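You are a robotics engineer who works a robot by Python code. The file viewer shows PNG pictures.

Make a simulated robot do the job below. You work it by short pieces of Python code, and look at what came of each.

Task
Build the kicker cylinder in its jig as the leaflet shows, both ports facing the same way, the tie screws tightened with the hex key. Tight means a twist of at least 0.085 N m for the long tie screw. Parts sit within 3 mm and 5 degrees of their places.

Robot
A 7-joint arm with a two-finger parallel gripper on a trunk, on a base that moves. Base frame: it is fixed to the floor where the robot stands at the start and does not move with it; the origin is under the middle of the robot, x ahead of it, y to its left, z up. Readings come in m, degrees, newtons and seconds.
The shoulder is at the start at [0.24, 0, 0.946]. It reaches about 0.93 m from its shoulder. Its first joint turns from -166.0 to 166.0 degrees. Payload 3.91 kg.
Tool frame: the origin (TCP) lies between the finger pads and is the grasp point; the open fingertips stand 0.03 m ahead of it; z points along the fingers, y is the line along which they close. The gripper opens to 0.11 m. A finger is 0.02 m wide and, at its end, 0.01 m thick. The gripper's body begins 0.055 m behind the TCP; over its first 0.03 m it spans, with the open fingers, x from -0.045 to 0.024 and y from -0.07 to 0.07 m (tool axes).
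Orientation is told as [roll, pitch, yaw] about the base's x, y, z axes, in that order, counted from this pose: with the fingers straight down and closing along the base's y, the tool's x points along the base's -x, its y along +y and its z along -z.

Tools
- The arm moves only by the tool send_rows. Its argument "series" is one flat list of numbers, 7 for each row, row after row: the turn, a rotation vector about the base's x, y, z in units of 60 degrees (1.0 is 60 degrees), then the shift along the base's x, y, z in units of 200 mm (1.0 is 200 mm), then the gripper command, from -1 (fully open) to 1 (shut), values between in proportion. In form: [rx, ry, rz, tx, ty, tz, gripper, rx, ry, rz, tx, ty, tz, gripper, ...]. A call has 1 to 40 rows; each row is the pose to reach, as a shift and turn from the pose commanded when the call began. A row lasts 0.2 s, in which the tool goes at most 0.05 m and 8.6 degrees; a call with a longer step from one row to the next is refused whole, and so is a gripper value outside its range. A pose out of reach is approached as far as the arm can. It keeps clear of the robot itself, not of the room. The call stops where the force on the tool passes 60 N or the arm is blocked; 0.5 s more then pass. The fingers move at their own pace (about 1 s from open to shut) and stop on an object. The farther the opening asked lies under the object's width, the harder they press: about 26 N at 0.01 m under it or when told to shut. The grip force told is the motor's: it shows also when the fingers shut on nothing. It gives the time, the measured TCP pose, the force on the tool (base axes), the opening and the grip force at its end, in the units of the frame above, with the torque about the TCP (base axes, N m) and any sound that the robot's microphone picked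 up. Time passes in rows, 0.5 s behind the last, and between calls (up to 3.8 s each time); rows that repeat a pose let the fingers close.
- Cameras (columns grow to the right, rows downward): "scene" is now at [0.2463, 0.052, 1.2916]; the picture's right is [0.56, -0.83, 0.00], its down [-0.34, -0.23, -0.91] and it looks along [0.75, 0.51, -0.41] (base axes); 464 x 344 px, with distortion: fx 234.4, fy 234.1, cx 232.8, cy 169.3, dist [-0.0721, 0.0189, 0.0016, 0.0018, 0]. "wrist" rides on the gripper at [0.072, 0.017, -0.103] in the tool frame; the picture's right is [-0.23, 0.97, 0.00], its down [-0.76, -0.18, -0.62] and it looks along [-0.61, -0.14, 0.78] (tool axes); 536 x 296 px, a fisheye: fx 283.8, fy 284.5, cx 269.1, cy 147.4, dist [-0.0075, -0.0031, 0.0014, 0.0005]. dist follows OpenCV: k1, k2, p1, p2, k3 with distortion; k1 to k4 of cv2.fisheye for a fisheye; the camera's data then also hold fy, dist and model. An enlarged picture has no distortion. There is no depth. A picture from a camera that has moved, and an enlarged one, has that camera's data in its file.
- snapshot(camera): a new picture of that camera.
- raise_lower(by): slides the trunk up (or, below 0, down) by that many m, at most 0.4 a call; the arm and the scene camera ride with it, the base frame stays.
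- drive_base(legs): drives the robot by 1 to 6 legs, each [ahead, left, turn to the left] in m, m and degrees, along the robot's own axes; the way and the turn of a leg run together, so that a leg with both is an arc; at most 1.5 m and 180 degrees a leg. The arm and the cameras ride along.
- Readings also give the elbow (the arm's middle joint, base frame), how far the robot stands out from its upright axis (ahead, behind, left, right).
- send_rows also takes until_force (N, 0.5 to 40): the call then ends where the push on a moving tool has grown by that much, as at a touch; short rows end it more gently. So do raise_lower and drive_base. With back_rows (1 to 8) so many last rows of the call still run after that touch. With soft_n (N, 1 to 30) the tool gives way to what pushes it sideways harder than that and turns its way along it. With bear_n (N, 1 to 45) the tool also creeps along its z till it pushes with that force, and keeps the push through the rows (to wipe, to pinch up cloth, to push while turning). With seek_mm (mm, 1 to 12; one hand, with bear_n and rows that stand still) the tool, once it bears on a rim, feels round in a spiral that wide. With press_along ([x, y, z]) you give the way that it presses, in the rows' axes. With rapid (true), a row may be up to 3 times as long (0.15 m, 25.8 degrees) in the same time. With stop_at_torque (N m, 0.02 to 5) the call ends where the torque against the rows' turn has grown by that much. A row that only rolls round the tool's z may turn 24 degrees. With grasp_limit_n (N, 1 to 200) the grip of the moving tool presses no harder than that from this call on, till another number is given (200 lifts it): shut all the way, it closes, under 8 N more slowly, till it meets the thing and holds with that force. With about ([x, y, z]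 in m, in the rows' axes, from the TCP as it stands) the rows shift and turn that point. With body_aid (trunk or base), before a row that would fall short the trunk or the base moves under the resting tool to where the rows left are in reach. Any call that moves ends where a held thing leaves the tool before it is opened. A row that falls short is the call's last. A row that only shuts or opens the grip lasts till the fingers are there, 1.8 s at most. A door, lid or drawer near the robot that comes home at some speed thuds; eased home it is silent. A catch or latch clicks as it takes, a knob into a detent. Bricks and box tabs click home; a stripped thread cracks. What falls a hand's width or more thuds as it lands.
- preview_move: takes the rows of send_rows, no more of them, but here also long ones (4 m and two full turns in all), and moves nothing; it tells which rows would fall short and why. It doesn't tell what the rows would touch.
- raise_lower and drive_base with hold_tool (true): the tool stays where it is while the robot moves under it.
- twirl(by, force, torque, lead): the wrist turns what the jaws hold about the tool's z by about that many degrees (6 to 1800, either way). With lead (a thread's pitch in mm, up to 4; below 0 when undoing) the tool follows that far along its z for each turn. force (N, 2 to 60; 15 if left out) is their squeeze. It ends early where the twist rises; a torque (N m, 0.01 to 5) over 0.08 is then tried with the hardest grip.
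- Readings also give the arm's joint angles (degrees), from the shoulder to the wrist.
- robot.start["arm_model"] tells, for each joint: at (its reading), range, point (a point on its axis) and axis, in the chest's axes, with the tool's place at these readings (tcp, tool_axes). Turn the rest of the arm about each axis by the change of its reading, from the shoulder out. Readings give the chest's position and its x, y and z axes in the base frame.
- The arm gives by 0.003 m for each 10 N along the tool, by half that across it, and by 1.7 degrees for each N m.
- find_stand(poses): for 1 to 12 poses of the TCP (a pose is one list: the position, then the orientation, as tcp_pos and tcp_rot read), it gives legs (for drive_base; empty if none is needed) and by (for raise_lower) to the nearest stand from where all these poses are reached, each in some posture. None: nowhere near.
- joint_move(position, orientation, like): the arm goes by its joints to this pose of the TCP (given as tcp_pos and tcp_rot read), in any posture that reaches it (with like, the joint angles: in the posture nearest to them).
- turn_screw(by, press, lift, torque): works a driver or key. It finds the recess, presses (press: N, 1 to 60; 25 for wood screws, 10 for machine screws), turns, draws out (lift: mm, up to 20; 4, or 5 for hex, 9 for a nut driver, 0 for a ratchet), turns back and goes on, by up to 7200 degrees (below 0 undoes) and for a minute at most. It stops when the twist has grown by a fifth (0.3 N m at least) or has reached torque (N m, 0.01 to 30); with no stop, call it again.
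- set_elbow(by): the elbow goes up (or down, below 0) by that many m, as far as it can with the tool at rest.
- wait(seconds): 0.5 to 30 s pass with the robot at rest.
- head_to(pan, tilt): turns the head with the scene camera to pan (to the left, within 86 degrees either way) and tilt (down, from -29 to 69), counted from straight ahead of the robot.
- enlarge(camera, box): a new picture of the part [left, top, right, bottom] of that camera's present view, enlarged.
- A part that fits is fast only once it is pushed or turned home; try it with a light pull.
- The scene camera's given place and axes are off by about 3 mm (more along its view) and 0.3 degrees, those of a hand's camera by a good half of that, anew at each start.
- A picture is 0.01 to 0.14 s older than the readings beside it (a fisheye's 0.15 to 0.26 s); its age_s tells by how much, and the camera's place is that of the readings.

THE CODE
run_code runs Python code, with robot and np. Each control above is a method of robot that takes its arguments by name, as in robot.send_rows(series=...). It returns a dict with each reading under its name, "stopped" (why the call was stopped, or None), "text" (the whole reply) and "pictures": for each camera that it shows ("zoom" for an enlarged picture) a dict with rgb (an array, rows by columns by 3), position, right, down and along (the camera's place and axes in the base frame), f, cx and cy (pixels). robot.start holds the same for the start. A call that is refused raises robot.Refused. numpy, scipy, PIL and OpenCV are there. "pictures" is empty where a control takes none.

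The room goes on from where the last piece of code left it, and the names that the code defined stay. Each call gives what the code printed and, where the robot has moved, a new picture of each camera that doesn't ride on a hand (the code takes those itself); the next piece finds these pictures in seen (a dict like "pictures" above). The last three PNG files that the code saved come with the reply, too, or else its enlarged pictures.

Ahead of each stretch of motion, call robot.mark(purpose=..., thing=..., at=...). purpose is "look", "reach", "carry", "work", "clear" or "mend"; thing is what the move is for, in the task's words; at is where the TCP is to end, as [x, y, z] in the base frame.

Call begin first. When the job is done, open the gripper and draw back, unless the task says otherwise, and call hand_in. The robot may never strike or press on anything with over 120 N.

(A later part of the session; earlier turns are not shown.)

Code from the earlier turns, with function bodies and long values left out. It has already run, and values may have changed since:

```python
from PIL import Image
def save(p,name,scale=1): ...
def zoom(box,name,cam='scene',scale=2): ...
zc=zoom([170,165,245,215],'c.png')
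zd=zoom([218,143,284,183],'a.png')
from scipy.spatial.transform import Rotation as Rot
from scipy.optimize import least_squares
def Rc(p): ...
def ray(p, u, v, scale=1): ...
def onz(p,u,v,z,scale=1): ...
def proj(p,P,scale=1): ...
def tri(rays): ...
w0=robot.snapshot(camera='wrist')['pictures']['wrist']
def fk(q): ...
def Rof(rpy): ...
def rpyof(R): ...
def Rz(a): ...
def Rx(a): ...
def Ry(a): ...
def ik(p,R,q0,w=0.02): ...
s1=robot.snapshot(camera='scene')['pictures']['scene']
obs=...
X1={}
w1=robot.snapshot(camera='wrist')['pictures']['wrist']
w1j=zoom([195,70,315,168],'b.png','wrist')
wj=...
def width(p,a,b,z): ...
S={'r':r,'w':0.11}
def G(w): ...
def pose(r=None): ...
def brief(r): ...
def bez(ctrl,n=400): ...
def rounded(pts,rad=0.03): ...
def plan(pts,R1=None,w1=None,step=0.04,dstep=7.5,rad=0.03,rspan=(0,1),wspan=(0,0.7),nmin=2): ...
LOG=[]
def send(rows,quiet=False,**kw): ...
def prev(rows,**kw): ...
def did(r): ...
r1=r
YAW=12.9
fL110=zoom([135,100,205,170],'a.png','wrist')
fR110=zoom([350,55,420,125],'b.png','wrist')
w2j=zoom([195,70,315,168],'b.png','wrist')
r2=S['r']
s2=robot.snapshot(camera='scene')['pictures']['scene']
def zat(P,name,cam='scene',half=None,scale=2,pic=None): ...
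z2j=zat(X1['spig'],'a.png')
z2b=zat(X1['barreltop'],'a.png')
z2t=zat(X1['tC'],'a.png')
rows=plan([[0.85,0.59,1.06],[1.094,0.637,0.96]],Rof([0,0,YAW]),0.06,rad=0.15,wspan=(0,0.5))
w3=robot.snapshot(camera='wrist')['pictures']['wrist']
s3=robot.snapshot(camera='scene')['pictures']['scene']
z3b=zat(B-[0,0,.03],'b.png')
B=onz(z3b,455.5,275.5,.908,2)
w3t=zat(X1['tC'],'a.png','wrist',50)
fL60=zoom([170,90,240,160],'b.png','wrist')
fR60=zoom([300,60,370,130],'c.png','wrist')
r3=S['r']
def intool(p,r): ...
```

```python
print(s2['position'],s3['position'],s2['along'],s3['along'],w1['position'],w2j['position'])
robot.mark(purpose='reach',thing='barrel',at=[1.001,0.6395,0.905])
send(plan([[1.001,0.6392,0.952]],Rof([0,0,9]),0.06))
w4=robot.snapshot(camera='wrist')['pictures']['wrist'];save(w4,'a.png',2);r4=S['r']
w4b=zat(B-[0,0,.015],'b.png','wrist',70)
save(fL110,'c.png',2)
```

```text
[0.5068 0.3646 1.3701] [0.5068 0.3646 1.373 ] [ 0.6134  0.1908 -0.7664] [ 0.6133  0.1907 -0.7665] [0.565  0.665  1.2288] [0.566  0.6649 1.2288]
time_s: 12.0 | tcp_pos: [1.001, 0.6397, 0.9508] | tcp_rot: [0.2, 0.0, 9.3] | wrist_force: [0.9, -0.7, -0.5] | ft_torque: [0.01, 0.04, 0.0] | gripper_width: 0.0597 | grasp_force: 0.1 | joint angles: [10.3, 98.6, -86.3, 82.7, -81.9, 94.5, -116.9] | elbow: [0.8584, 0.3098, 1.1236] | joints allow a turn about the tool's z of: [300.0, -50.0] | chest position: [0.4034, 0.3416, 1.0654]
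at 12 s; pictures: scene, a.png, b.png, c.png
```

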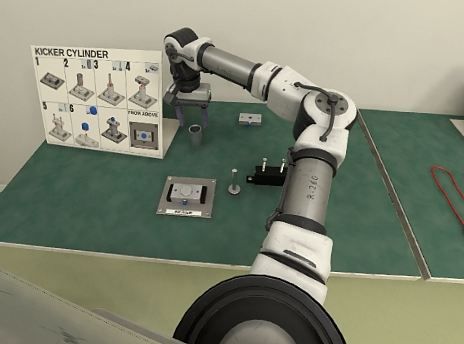

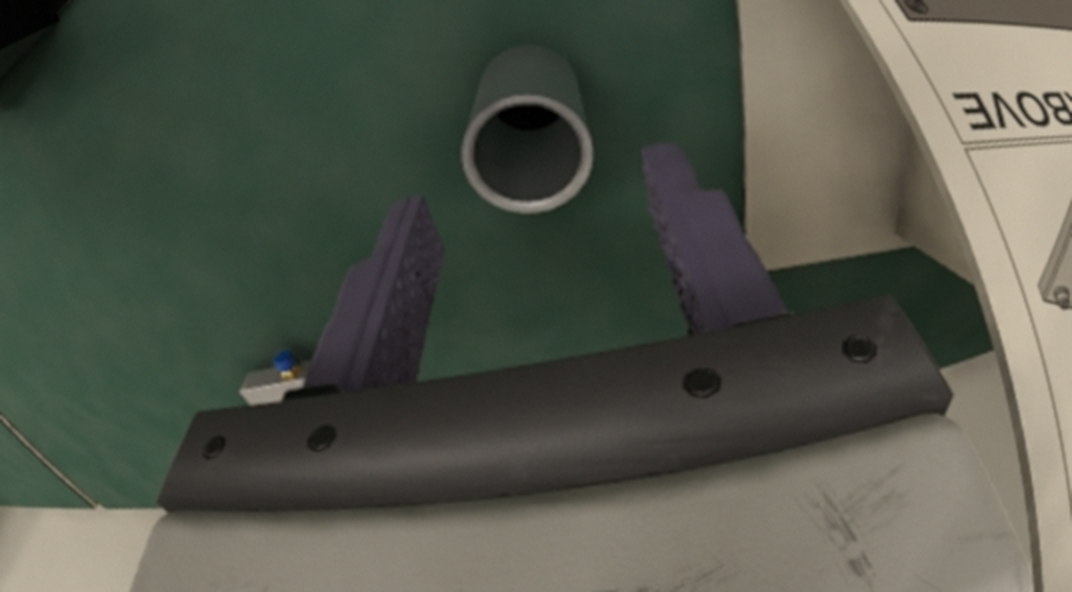

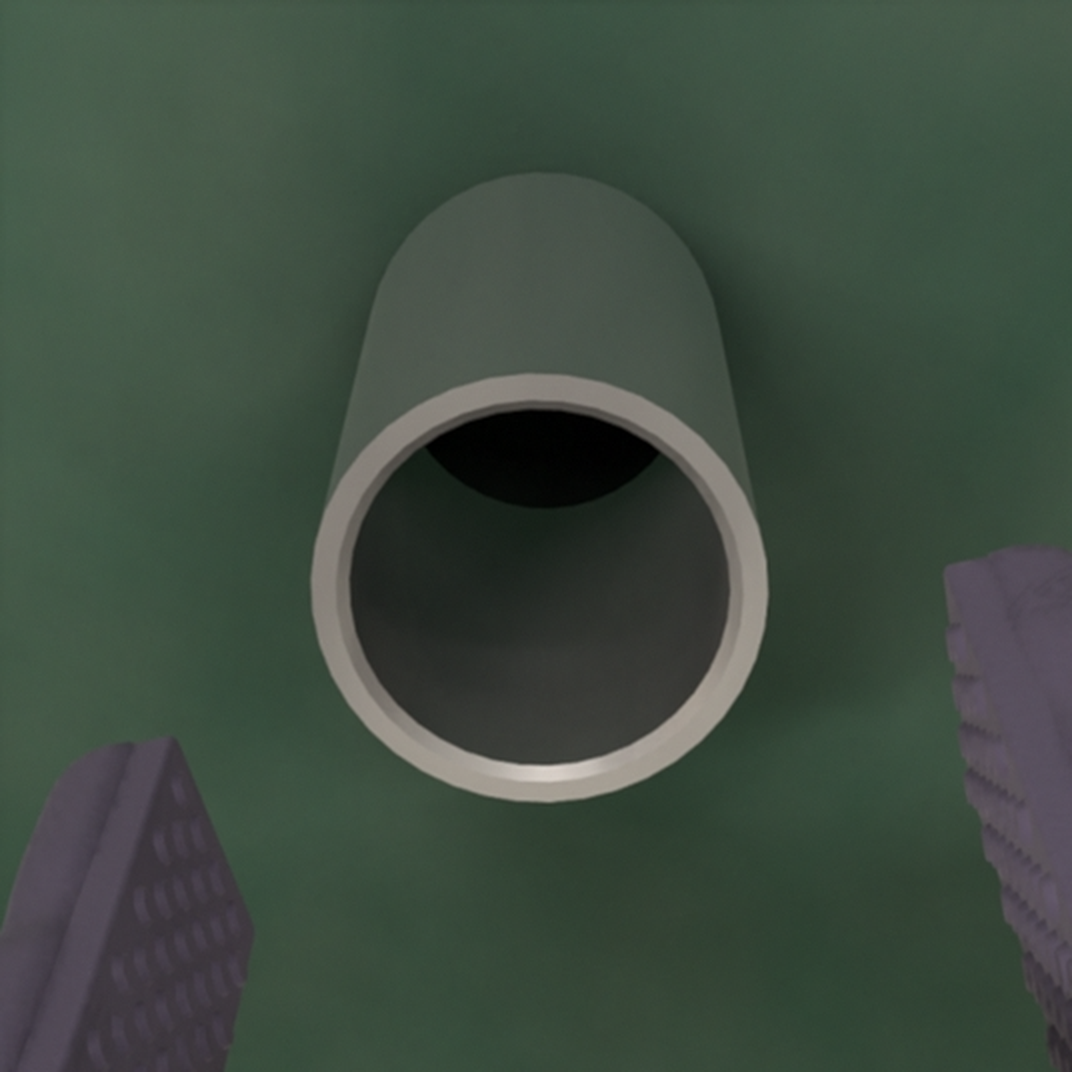

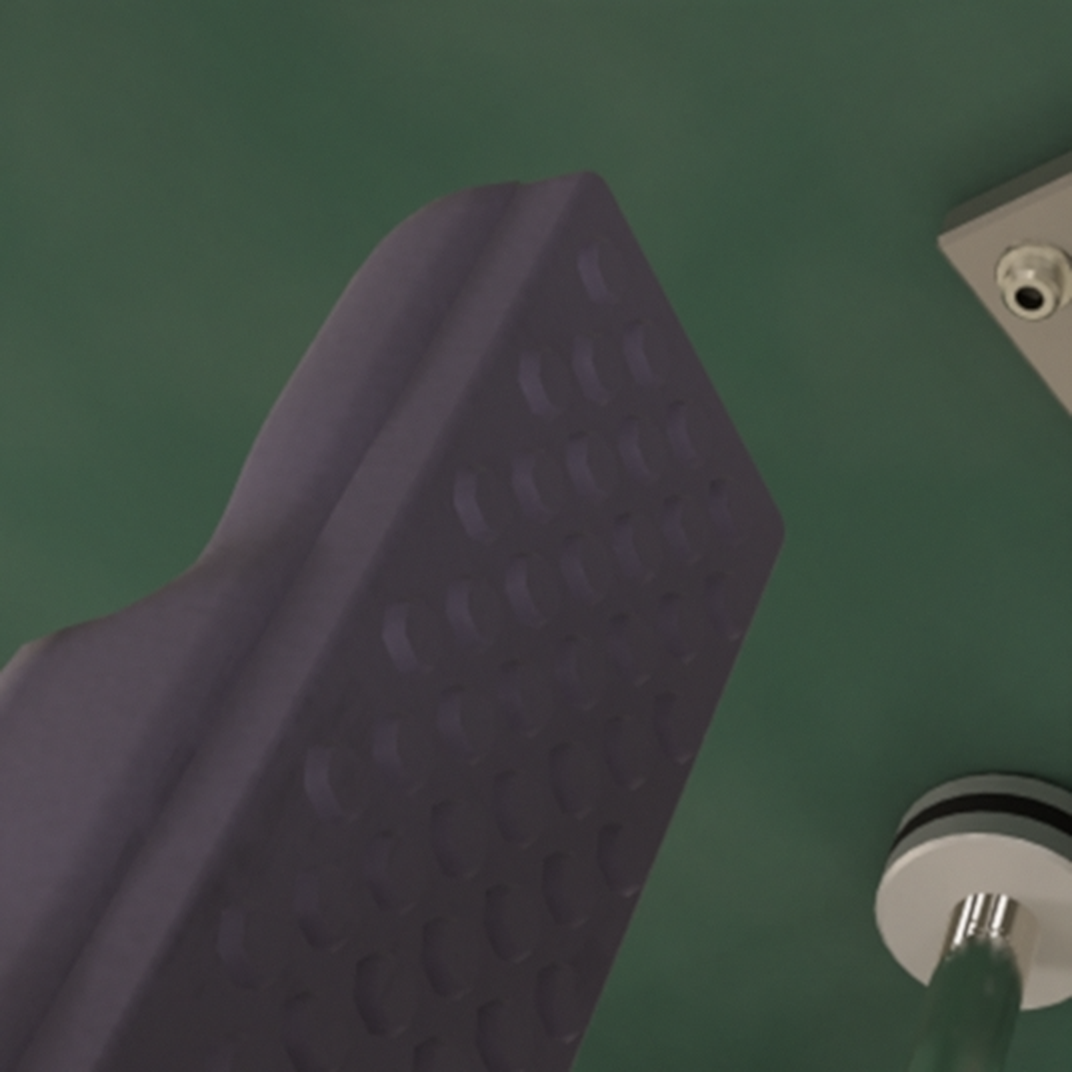

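```python
from scipy.ndimage import map_coordinates, gaussian_filter, gaussian_filter1d
from PIL import ImageDraw
az=np.radians(13.1);el=np.arcsin(0.6233)
E_R=np.array([[-np.sin(az),np.cos(az),0],[-np.cos(el)*np.cos(az),-np.cos(el)*np.sin(az),-np.sin(el)],[-np.sin(el)*np.cos(az),-np.sin(el)*np.sin(az),np.cos(el)]]).T
E_t=np.array([0.0723,0.0168,-0.1031])
CAL={'wrist':np.zeros(6),'scene':np.zeros(6)}  # offsets in camera axes: t (m), rotvec (rad)
def toolof(p):
    R=Rc(p)@E_R.T; return p['position']-R@E_t,R
def camof(p): return 'wrist' if p['rgb'].shape[1]==536 else 'scene'
def cal(p,c=None):
    c=CAL[camof(p)] if c is None else c
    R=Rc(p);q=dict(p);q['position']=p['position']+R@c[:3];R=R@Rot.from_rotvec(c[3:]).as_matrix()
    q['right'],q['down'],q['along']=R.T;return q
def tl(p):
    q=dict(p);q['position']=E_t;q['right'],q['down'],q['along']=E_R.T;return q
def edges(p,P3,n=6,pol=0,T3=None,chan=None,sig=0.8):
    uv=proj(p,P3);t=np.gradient(uv,axis=0);t/=np.linalg.norm(t,axis=1)[:,None];nr=np.c_[t[:,1],-t[:,0]]
    if T3 is not None:
        sg=np.sign(((uv-proj(p,T3))*nr).sum(1));nr=nr*sg[:,None]
    im=p['rgb'].astype(float);s=np.arange(-n,n+.01,.25);out=[];st=[]
    ims=[gaussian_filter(im[...,c],sig) for c in range(3)]
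    for a,b,tt in zip(uv,nr,t):
        prof=0
        for o in(-1,0,1):
            q=a+o*tt+s[:,None]*b;prof=prof+np.array([map_coordinates(i,[q[:,1],q[:,0]],order=1,mode='nearest') for i in ims])/3
        g=gaussian_filter1d(prof,2,axis=1,order=1,mode='nearest')*4
        g=np.linalg.norm(g,axis=0)/1.73 if pol==0 else pol*(g.mean(0) if chan is None else np.array(chan)@g)
        i=int(np.clip(np.argmax(g),1,len(g)-2));den=g[i-1]-2*g[i]+g[i+1];d=np.clip(0.5*(g[i-1]-g[i+1])/den,-1,1) if den<0 else 0
        out.append(a+(s[i]+d*.25)*b);st.append(g[i])
    out=np.array(out);st=np.array(st);H,W=im.shape[:2]
    return out[(st>0.35*np.median(st))&(out[:,0]>1)&(out[:,0]<W-2)&(out[:,1]>1)&(out[:,1]<H-2)]
def circ(c,r,a0=0,a1=360,n=72):
    a=np.radians(np.linspace(a0,a1,n));return np.array(c)+r*np.c_[np.cos(a),np.sin(a),0*a]
def back(p,uv,z):
    d=np.c_[(uv[:,0]-p['cx'])/p['f'],(uv[:,1]-p['cy'])/p['f'],np.ones(len(uv))]@Rc(p).T
    return p['position']+d*((z-p['position'][2])/d[:,2])[:,None]
def fitc(p,c,r,arcs=((0,360),),n=6,pol=0,fix='z',chan=None):
    c=np.array(c,float)
    for nn in(n,max(2,n/2),2):
        uv=np.vstack([edges(p,circ(c,r,a,b,max(8,int((b-a)/5))),nn,pol,c,chan) for a,b in arcs])
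        def un(x): return (np.r_[x[:2],c[2]],x[2]) if fix=='z' else (x,r) if fix=='r' else (np.r_[x[:2],c[2]],r)
        def f(x):
            cc,rr=un(x);return (np.linalg.norm((back(p,uv,cc[2])-cc)[:,:2],axis=1)-rr)*1000
        s=least_squares(f,np.r_[c[:2],r] if fix=='z' else c if fix=='r' else c[:2],loss='soft_l1',f_scale=0.05,x_scale=1e-3);c,r=un(s.x)
    return np.array(c),r,float(np.median(abs(s.fun))),uv
def overlay(p,name,curves=(),pts=(),scale=2,crop=None):
    im=Image.fromarray(p['rgb']).resize((p['rgb'].shape[1]*scale,p['rgb'].shape[0]*scale),Image.LANCZOS);d=ImageDraw.Draw(im)
    cols=['red','cyan','yellow','magenta','lime','orange']
    for i,c in enumerate(curves):
        uv=proj(p,c,scale)
        if len(uv)==1: u,v=uv[0];d.line([u-5,v,u+5,v],fill=cols[i%6]);d.line([u,v-5,u,v+5],fill=cols[i%6])
        else: d.line([tuple(x) for x in uv],fill=cols[i%6])
    for uv in pts:
        for u,v in (np.atleast_2d(uv)+.5)*scale-.5: d.ellipse([u-1,v-1,u+1,v+1],fill='blue')
    if crop is not None: im=im.crop([int(x*scale) for x in crop])
    im.save(name)
print(toolof(w4)[0],rpyof(toolof(w4)[1]),toolof(w3)[0],rpyof(toolof(w3)[1]))
c0=onz(w4b,539,580,.908,2)
for fx in'zr':
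    c,rr,e,uv=fitc(w4b,c0,.019,pol=-1,fix=fx);print(c,rr,e)
cb,rb,e,uv2=fitc(w4b,c-[0,0,.06],.019,arcs=((110,250),),pol=-1,fix='r');print(cb,rb,e)
overlay(w4b,'a.png',[circ(c,rr),circ(cb,rb)],[uv,uv2])
for p,uv,P in[(fL60,(649,152),[.01,-.02985,.03]),(fL60,(820,553),[-.01,-.02985,.03]),(fR60,(309,265),[.01,.02985,.03]),(fL110,(598,167),[.01,-.05505,.03]),(fL110,(789,526),[-.01,-.05505,.03])]:
    print(onz(tl(p),*uv,.03,2),P)
save(fR110,'b.png',2)
z4s=zat([.915,.375,.91],'c.png')
```

```text
[1.0002 0.6413 0.9519] [0.2542 0.021  9.1715] [1.0946 0.6379 0.9596] [-0.1339  0.0065 12.7227]
[0.9932 0.6389 0.908 ] 0.018470989606971234 0.014522194168219149
[0.9951 0.6387 0.9038] 0.019 0.013844562067757624
[0.9948 0.6385 0.844 ] 0.019 0.013331211184039113
[ 0.0094 -0.0297  0.03  ] [0.01, -0.02985, 0.03]
[-0.0091 -0.0294  0.03  ] [-0.01, -0.02985, 0.03]
[0.0096 0.0294 0.03  ] [0.01, 0.02985, 0.03]
[ 0.0092 -0.0538  0.03  ] [0.01, -0.05505, 0.03]
[-0.0093 -0.0536  0.03  ] [-0.01, -0.05505, 0.03]
at 12 s; pictures: a.png, b.png, c.png
```

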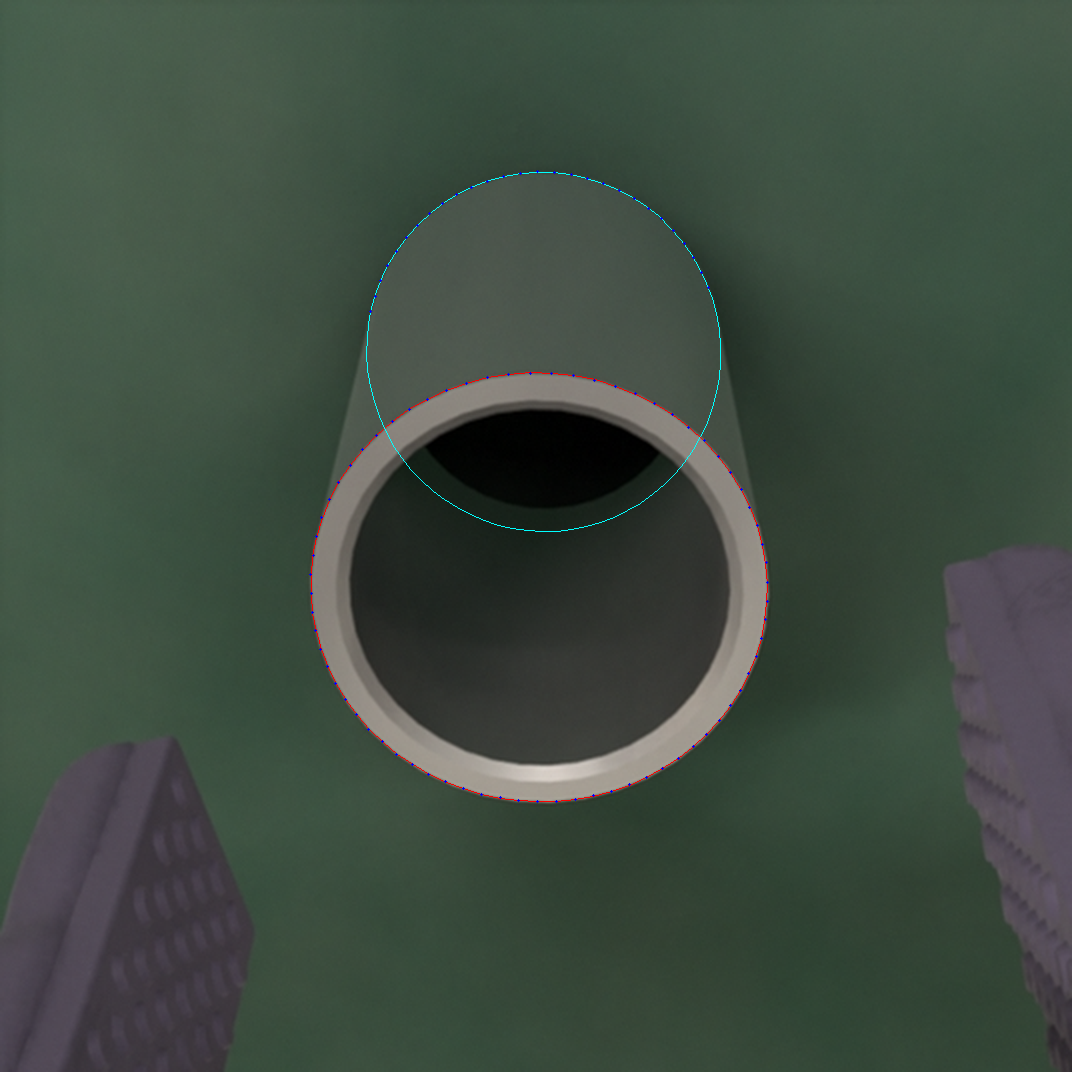

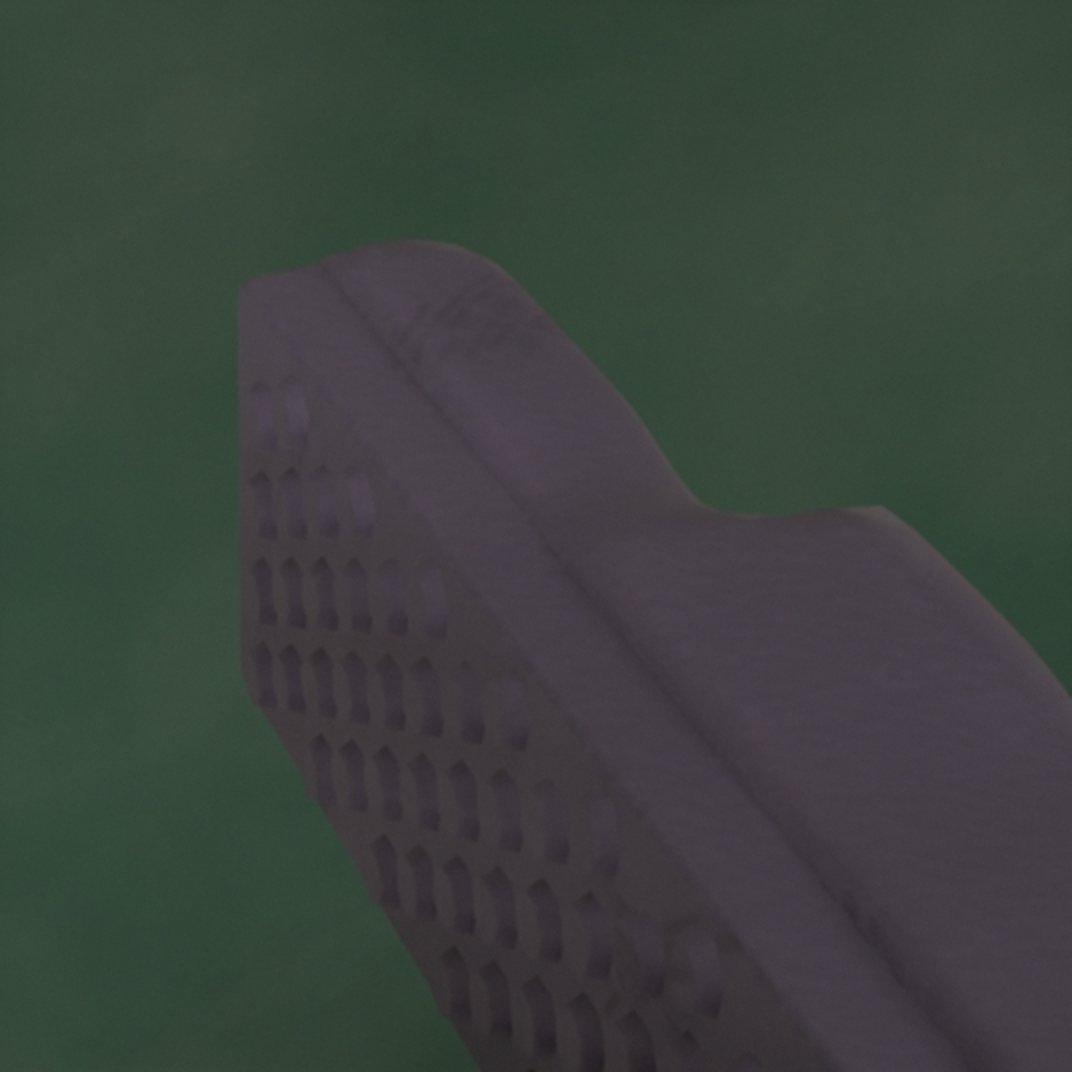

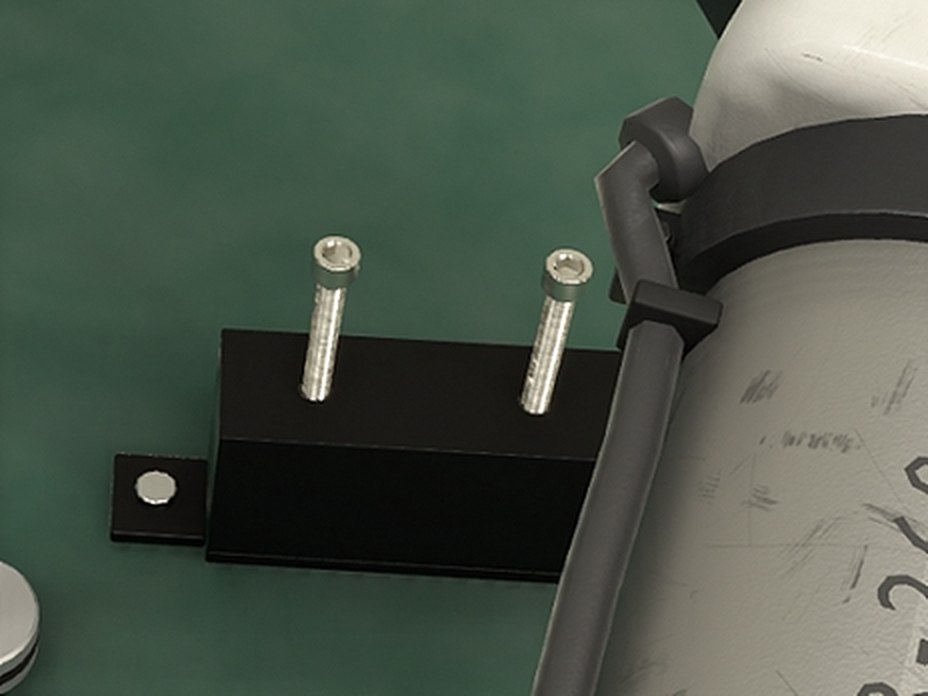

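```python
tA,RA=toolof(w2j);print(tA,rpyof(RA))
cmdp=tA+(np.array([1.094,0.637,0.96])-[0.6385,0.6462,1.1257])+(np.array([1.001,0.6392,0.952])-[1.0947,0.6371,0.9596])
cmdR=Rof([0,0,9])@Rof([-0.1,0,12.6]).T@Rz(13.5)@RA;print(cmdp,rpyof(cmdR))
S['cmd']=(cmdp,cmdR)
def pose(r=None):
    return (np.array(r['tcp_pos'],float),Rof(r['tcp_rot'])) if r else S['cmd']
def look():
    p=robot.snapshot(camera='wrist')['pictures']['wrist'];S['pic']=p;return p
def meas(): return toolof(look())
def send(rows,quiet=False,**kw):
    rows=np.array(rows,float)
    r=robot.send_rows(series=[float(x) for x in rows.ravel()],**kw);S['r']=r;S['w']=(1-rows[-1,6])*0.055;LOG.append(r)
    t,R=meas();p0,R0=S['cmd']
    if r['stopped'] or any(k in kw for k in('bear_n','soft_n','seek_mm')): S['cmd']=(t,R)
    else:
        Q=Rot.from_rotvec(rows[-1,:3]*60,degrees=True).as_matrix();ab=np.array(kw.get('about',[0,0,0]),float)
        S['cmd']=(p0+rows[-1,3:6]*.2+ab-Q@ab,Q@R0)
    if not quiet: brief(r);print('   cam-tool',t,rpyof(R).round(2),'err mm',((t-S['cmd'][0])*1000).round(1),Rot.from_matrix(R@S['cmd'][1].T).as_rotvec(degrees=True).round(2))
    return r
def addgrip(rows,w,n=1):
    l=rows[-1].copy();l[6]=G(w);return np.vstack([rows]+[l]*n)
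robot.mark(purpose='reach',thing='barrel',at=[0.9935,0.639,0.905])
r=send(addgrip(plan([[0.9935,0.639,0.93],[0.9935,0.639,0.905]],Rof([0,0,9.5]),0.054,step=0.02,rad=0.02),0.0))
w5b=zat([.9935,.639,.895],'a.png','wrist',80)
if 0.033<r['gripper_width']<0.04:
    robot.mark(purpose='carry',thing='barrel',at=[0.799,0.583,0.932])
    send(plan([[0.9935,0.639,0.962],[0.799,0.583,0.962],[0.799,0.583,0.948]],Rof([0,0,YAW]),rad=[0.04,0.02],step=0.035))
    w6=S['pic'];w6b=zat([.799,.583,.925],'a.png','wrist',90);w6j=zat([.795,.582,.878],'b.png','wrist',70)
    z6=zat([.799,.583,.9],'c.png')
```

```text
[0.638  0.6473 1.1256] [ 0.0545  0.0303 -0.7346]
[0.9998 0.6402 0.9523] [0.1545 0.03   9.1655]
time_s: 14.3 | tcp_pos: [0.9949, 0.6398, 0.9053] | tcp_rot: [0.1, 0.1, 9.8] | wrist_force: [-0.7, -0.2, -0.2] | ft_torque: [0.01, 0.02, -0.01] | gripper_width: 0.0371 | grasp_force: 26.3 | joint angles: [11.1, 95.4, -89.3, 85.6, -84.6, 91.2, -115.9] | elbow: [0.8602, 0.3026, 1.0986] | joints allow a turn about the tool's z of: [290.0, -50.0] | chest position: [0.4034, 0.3415, 1.0654]
   cam-tool [0.9943 0.6389 0.9045] [0.09 0.1  9.62] err mm [ 0.8 -0.1 -0.5] [0.07 0.11 0.12]
time_s: 16.7 | tcp_pos: [0.7971, 0.5831, 0.9491] | tcp_rot: [0.0, 0.1, 13.0] | wrist_force: [0.3, 0.4, -0.7] | ft_torque: [0.01, 0.0, 0.02] | gripper_width: 0.0371 | grasp_force: 25.7 | joint angles: [24.3, 100.2, -80.6, 125.8, -76.2, 91.5, -91.1] | elbow: [0.8372, 0.2224, 1.1339] | joints allow a turn about the tool's z of: [270.0, -80.0] | chest position: [0.4034, 0.3415, 1.0654]
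   cam-tool [0.7965 0.5835 0.9484] [ 0.07  0.12 12.92] err mm [-2.5  0.5  0.4] [0.04 0.13 0.02]
at 17 s; pictures: scene, a.png, b.png, c.png
```

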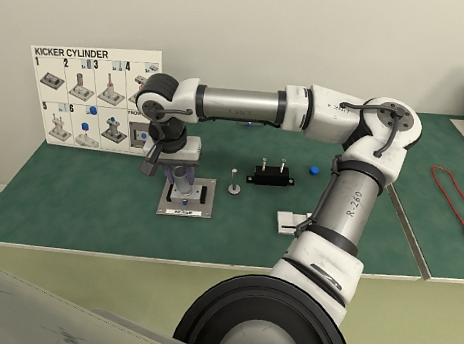

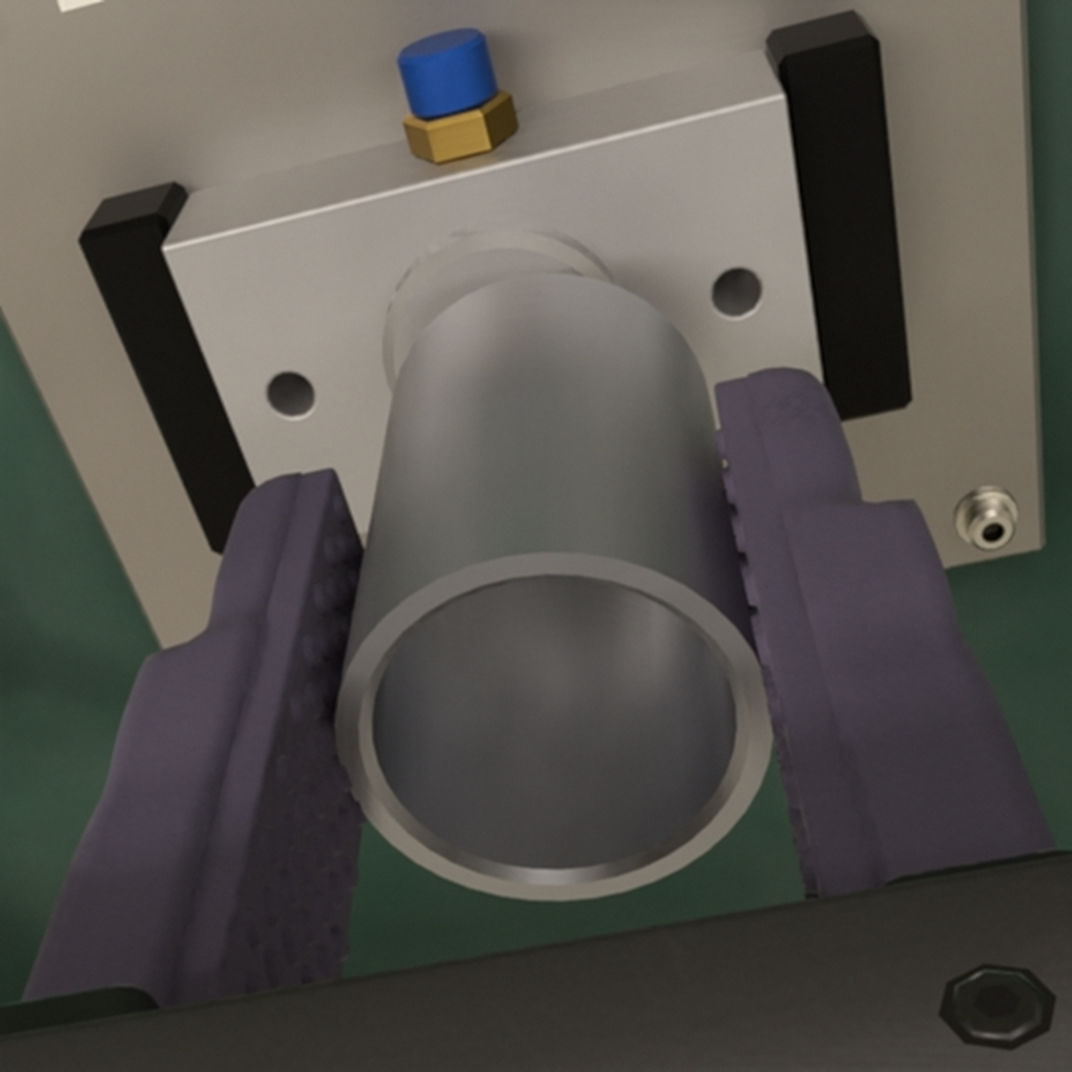

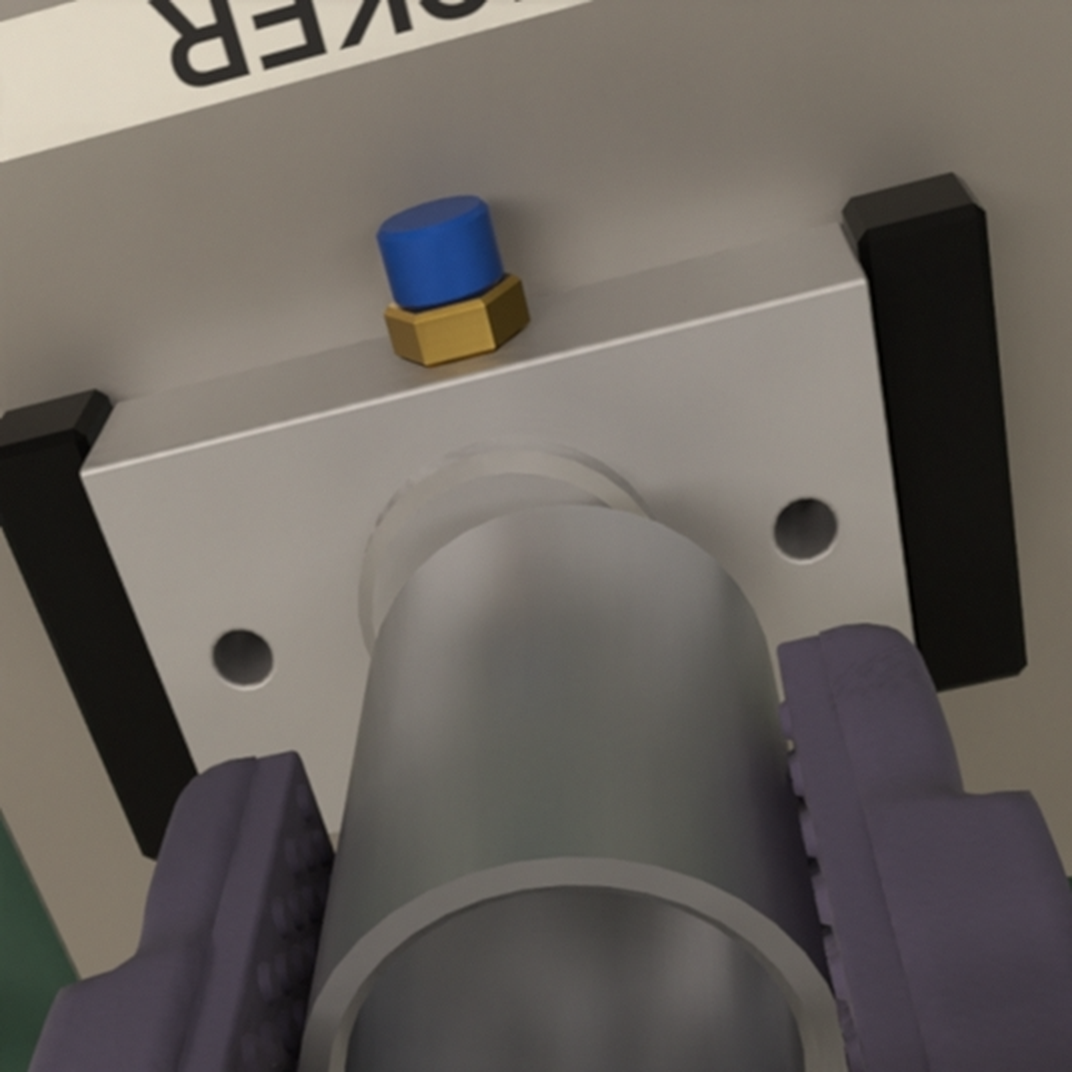

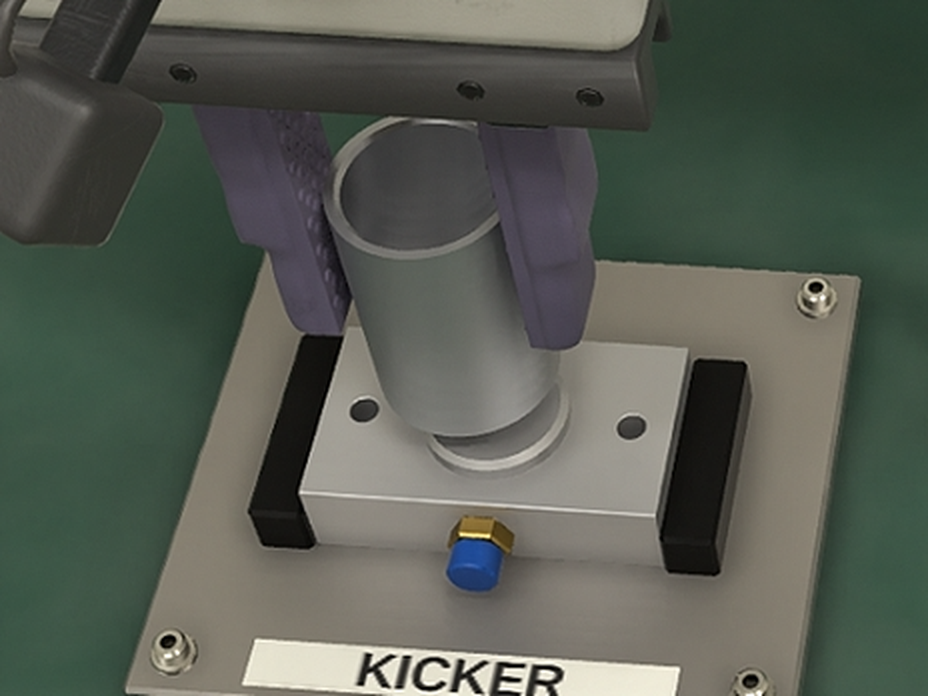

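```python
ct,_,e,u1=fitc(w6b,onz(w6b,554,720,.947,2),.019,arcs=((-50,50),(120,240)),fix='r');print('top',ct,e)
cb,_,e,u2=fitc(w6j,ct-[0,0,.06],.019,arcs=((110,255),),fix='r');print('bot',cb,e)
cb2,_,e,u2=fitc(w6j,ct-[0,0,.06],.019,arcs=((110,255),),fix='rz');print('bot',cb2,e)
hs=[fitc(w6j,onz(w6j,*uv,.872,2),.0032,pol=1,n=4) for uv in[(806,530),(243,659)]]
for h in hs:print(h[:3])
def pair(p,a,b,D):
    o=p['position'];k=D/np.linalg.norm(a-b);a=o+(a-o)*k;b=o+(b-o)*k;d=a-b
    return (a+b)/2,np.degrees(np.arctan2(d[1],d[0]))-90
print(pair(w6j,hs[0][0],hs[1][0],.058))
OB=[]  # (name, pic, uv, stand)
def addc(name,p,uv,z,r,stand=1,pol=1,scale=2,n=3):
    c,rr,e,_=fitc(p,onz(p,*uv,z,scale),r,pol=pol,n=n);u=proj(p,c)[0];OB.append((name,p,u,stand))
    print(name,np.round((u+.5)*scale-.5-uv,1),round(rr*1000,2),round(e,2),end='; ')
def addp(name,p,uv,stand=1,scale=2): OB.append((name,p,(np.array(uv)+.5)/scale-.5,stand))
for k in['holeL','holeR','bFL','bFR','bBR','bBL','tL','tC','tR']:
    rr={'h':.0032,'b':.0018,'t':.0035}[k[0]] if k!='tC' else .0064
    for p,a,b in obs[k]:
        if p is zc or p is zd: addp(k,p,(a,b),0)
        else: addc(k,p,(a,b),X1[k][2],rr)
    if k in wj: addc(k,w2j,proj(w2j,onz(w1j,*wj[k],X1[k][2],2),2)[0],X1[k][2],rr)
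    print()
for k,uv in dict(holeL=(806,530),holeR=(243,659)).items(): addc(k,w6j,uv,.872,.0032)
addc('bBL',w6b,(992,531),.858,.0018)
for k,uv in dict(holeL=(364,410),holeR=(631,427),bFL=(170,641),bBR=(815,287)).items(): addc(k,z6,uv,X1[k][2],.0032 if k[0]=='h' else .0018)
for k,uv in dict(tL=(852,513),tC=(615,557),tR=(385,602)).items(): addc(k,w3t,uv,.863,.0064 if k=='tC' else .0035)
save(z2j,'a.png',2);save(z2t,'b.png',2);save(w6,'c.png',2)
```

```text
top [0.8011 0.5843 0.9468] 0.1760375489102458
bot [0.8056 0.5846 0.8715] 0.138309069154274
bot [0.8009 0.5852 0.8868] 0.11671487544739553
(array([0.7922, 0.607 , 0.872 ]), np.float64(0.0030148051857712306), 0.019551100129483946)
(array([0.8053, 0.5514, 0.872 ]), np.float64(0.003012008585193328), 0.01560495325367132)
(array([0.7999, 0.5792, 0.8693]), np.float64(13.2464139929684))
holeL [-0.   1.1] 3.01 0.05; holeL [-0.2 -0.4] 2.92 0.02; holeL [-0.6 -3.2] 3.62 0.16; 
holeR [-0.4  0.4] 3.01 0.02; holeR [-0.3 -0.6] 2.93 0.03; holeR [-3.6  0.2] 4.18 0.25; 
bFL [-0.2  0.2] 1.58 0.02; bFL [-0.6 -0.1] 1.56 0.01; bFL [-3.  3.] 1.07 0.11; 
bFR [-0.5 -0.9] 1.61 0.01; bFR [-0.1  1.3] 1.48 0.01; bFR [-0.8  0.9] 1.48 0.13; 
bBR [-0.  -0.1] 1.51 0.01; bBR [-0.3  0.1] 1.39 0.01; bBR [6.7 7.3] 3.57 0.26; 
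bBL [ 0.5 -0.7] 1.5 0.04; bBL [-0.4  0.8] 1.45 0.01; bBL [-3.7  1. ] 0.94 0.17; 
tL [0.3 0.3] 3.28 0.07; 
tC [-0.9  0.2] 6.28 0.04; 
tR [ 0.1 -0.3] 3.31 0.07; 
holeL [-1.1 -1.6] 3.01 0.02; holeR [-0.7 -1.7] 3.01 0.02; bBL [0.6 1.2] 1.51 0.01; holeL [-0.1  0.3] 2.99 0.02; holeR [0.1 0.2] 3.03 0.03; bFL [-2.2  0.6] 1.58 0.01; bBR [0.4 0.2] 1.54 0.02; tL [-0.4 -1.1] 3.41 0.02; tC [-0.2 -0.4] 6.39 0.04; tR [ 0.2 -2. ] 3.4 0.03;
at 17 s; pictures: a.png, b.png, c.png
```

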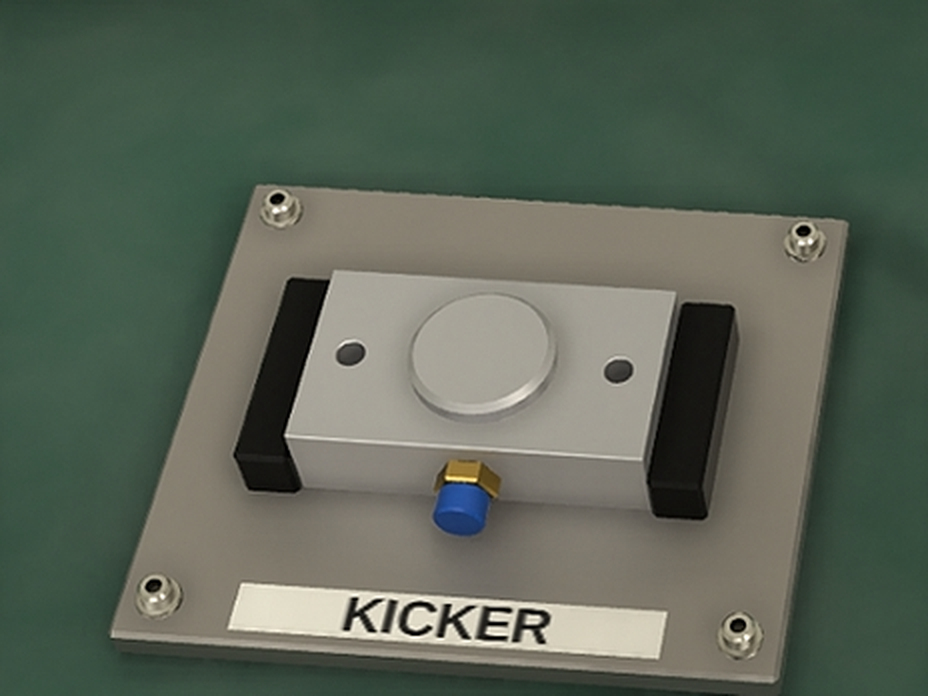

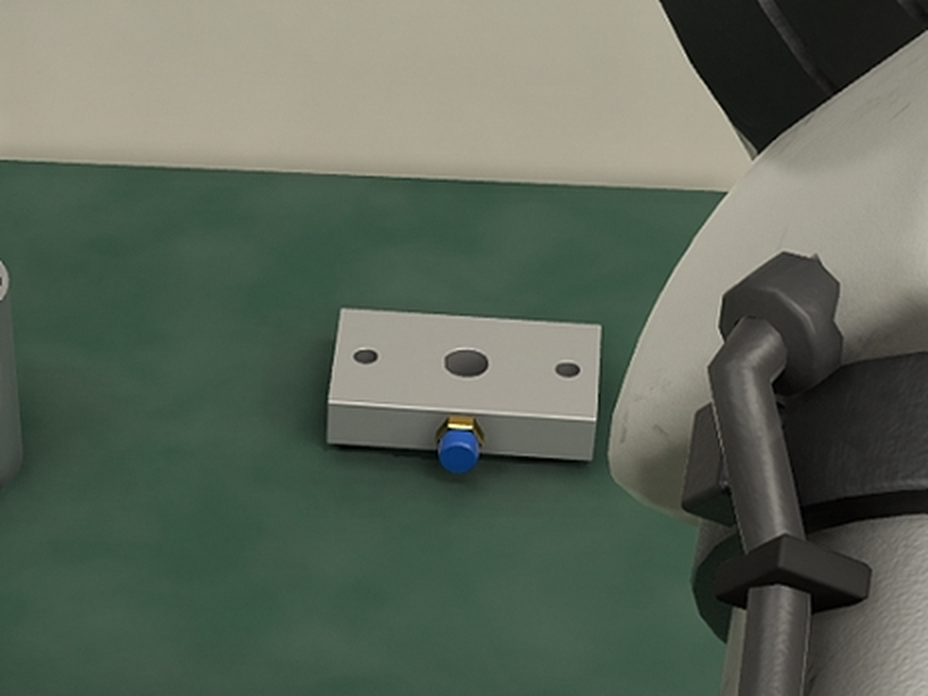

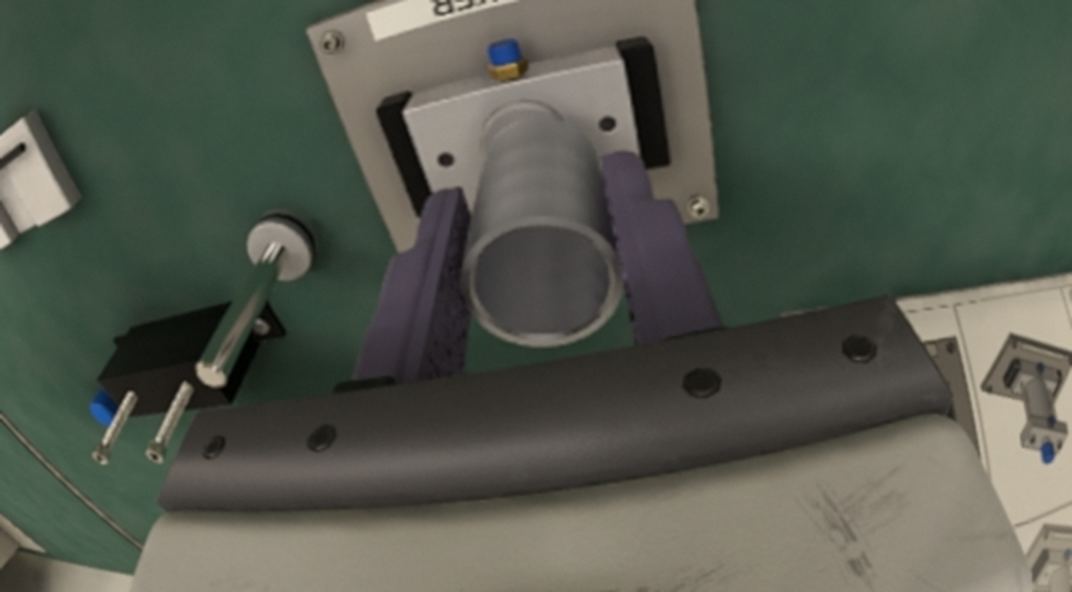

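```python
ct,_,e,u1=fitc(w6b,onz(w6b,554,720,.947,2),.019,arcs=((-45,45),(140,230)),fix='r',pol=-1,n=10);print('top',ct,e)
cb,_,e,u2=fitc(w6b,ct-[0,0,.06],.019,arcs=((110,150),(180,255)),fix='rz',n=10,pol=1);print('bot',cb,e)
overlay(w6b,'a.png',[circ(ct,.019),circ(cb,.019)],[u1,u2])
OB=[o for o in OB if o[1] is not w2j]
for k,uv in dict(holeL=(350,353),holeR=(619,370),bFL=(153,585),bFR=(738,626),bBR=(804,231),bBL=(277,199)).items(): addc(k,z2j,uv,X1[k][2],.003 if k[0]=='h' else .0015)
for k,uv in dict(tL=(365,356),tC=(466,363),tR=(567,369)).items(): addc(k,z2t,uv,.866,.0064 if k=='tC' else .0034)
overlay(w2j,'b.png',[onz(w1j,*wj[k],X1[k][2],2) for k in wj])
w6p=zoom([85,100,165,200],'c.png','wrist')
```

```text
top [0.803  0.5844 0.9474] 0.01298958870210934
bot [0.802  0.5837 0.8874] 0.17419332044774083
holeL [0.3 0.8] 3.01 0.05; holeR [-0.8  0.8] 3.02 0.03; bFL [0.1 0.6] 1.58 0.02; bFR [-0.4 -0.7] 1.59 0.01; bBR [-0.9 -0.1] 1.53 0.02; bBL [-0.2 -0.1] 1.56 0.03; tL [0.3 0.2] 3.3 0.05; tC [-0.1 -0.1] 6.29 0.06; tR [0.2 0.4] 3.34 0.05;
at 17 s; pictures: a.png, b.png, c.png
```

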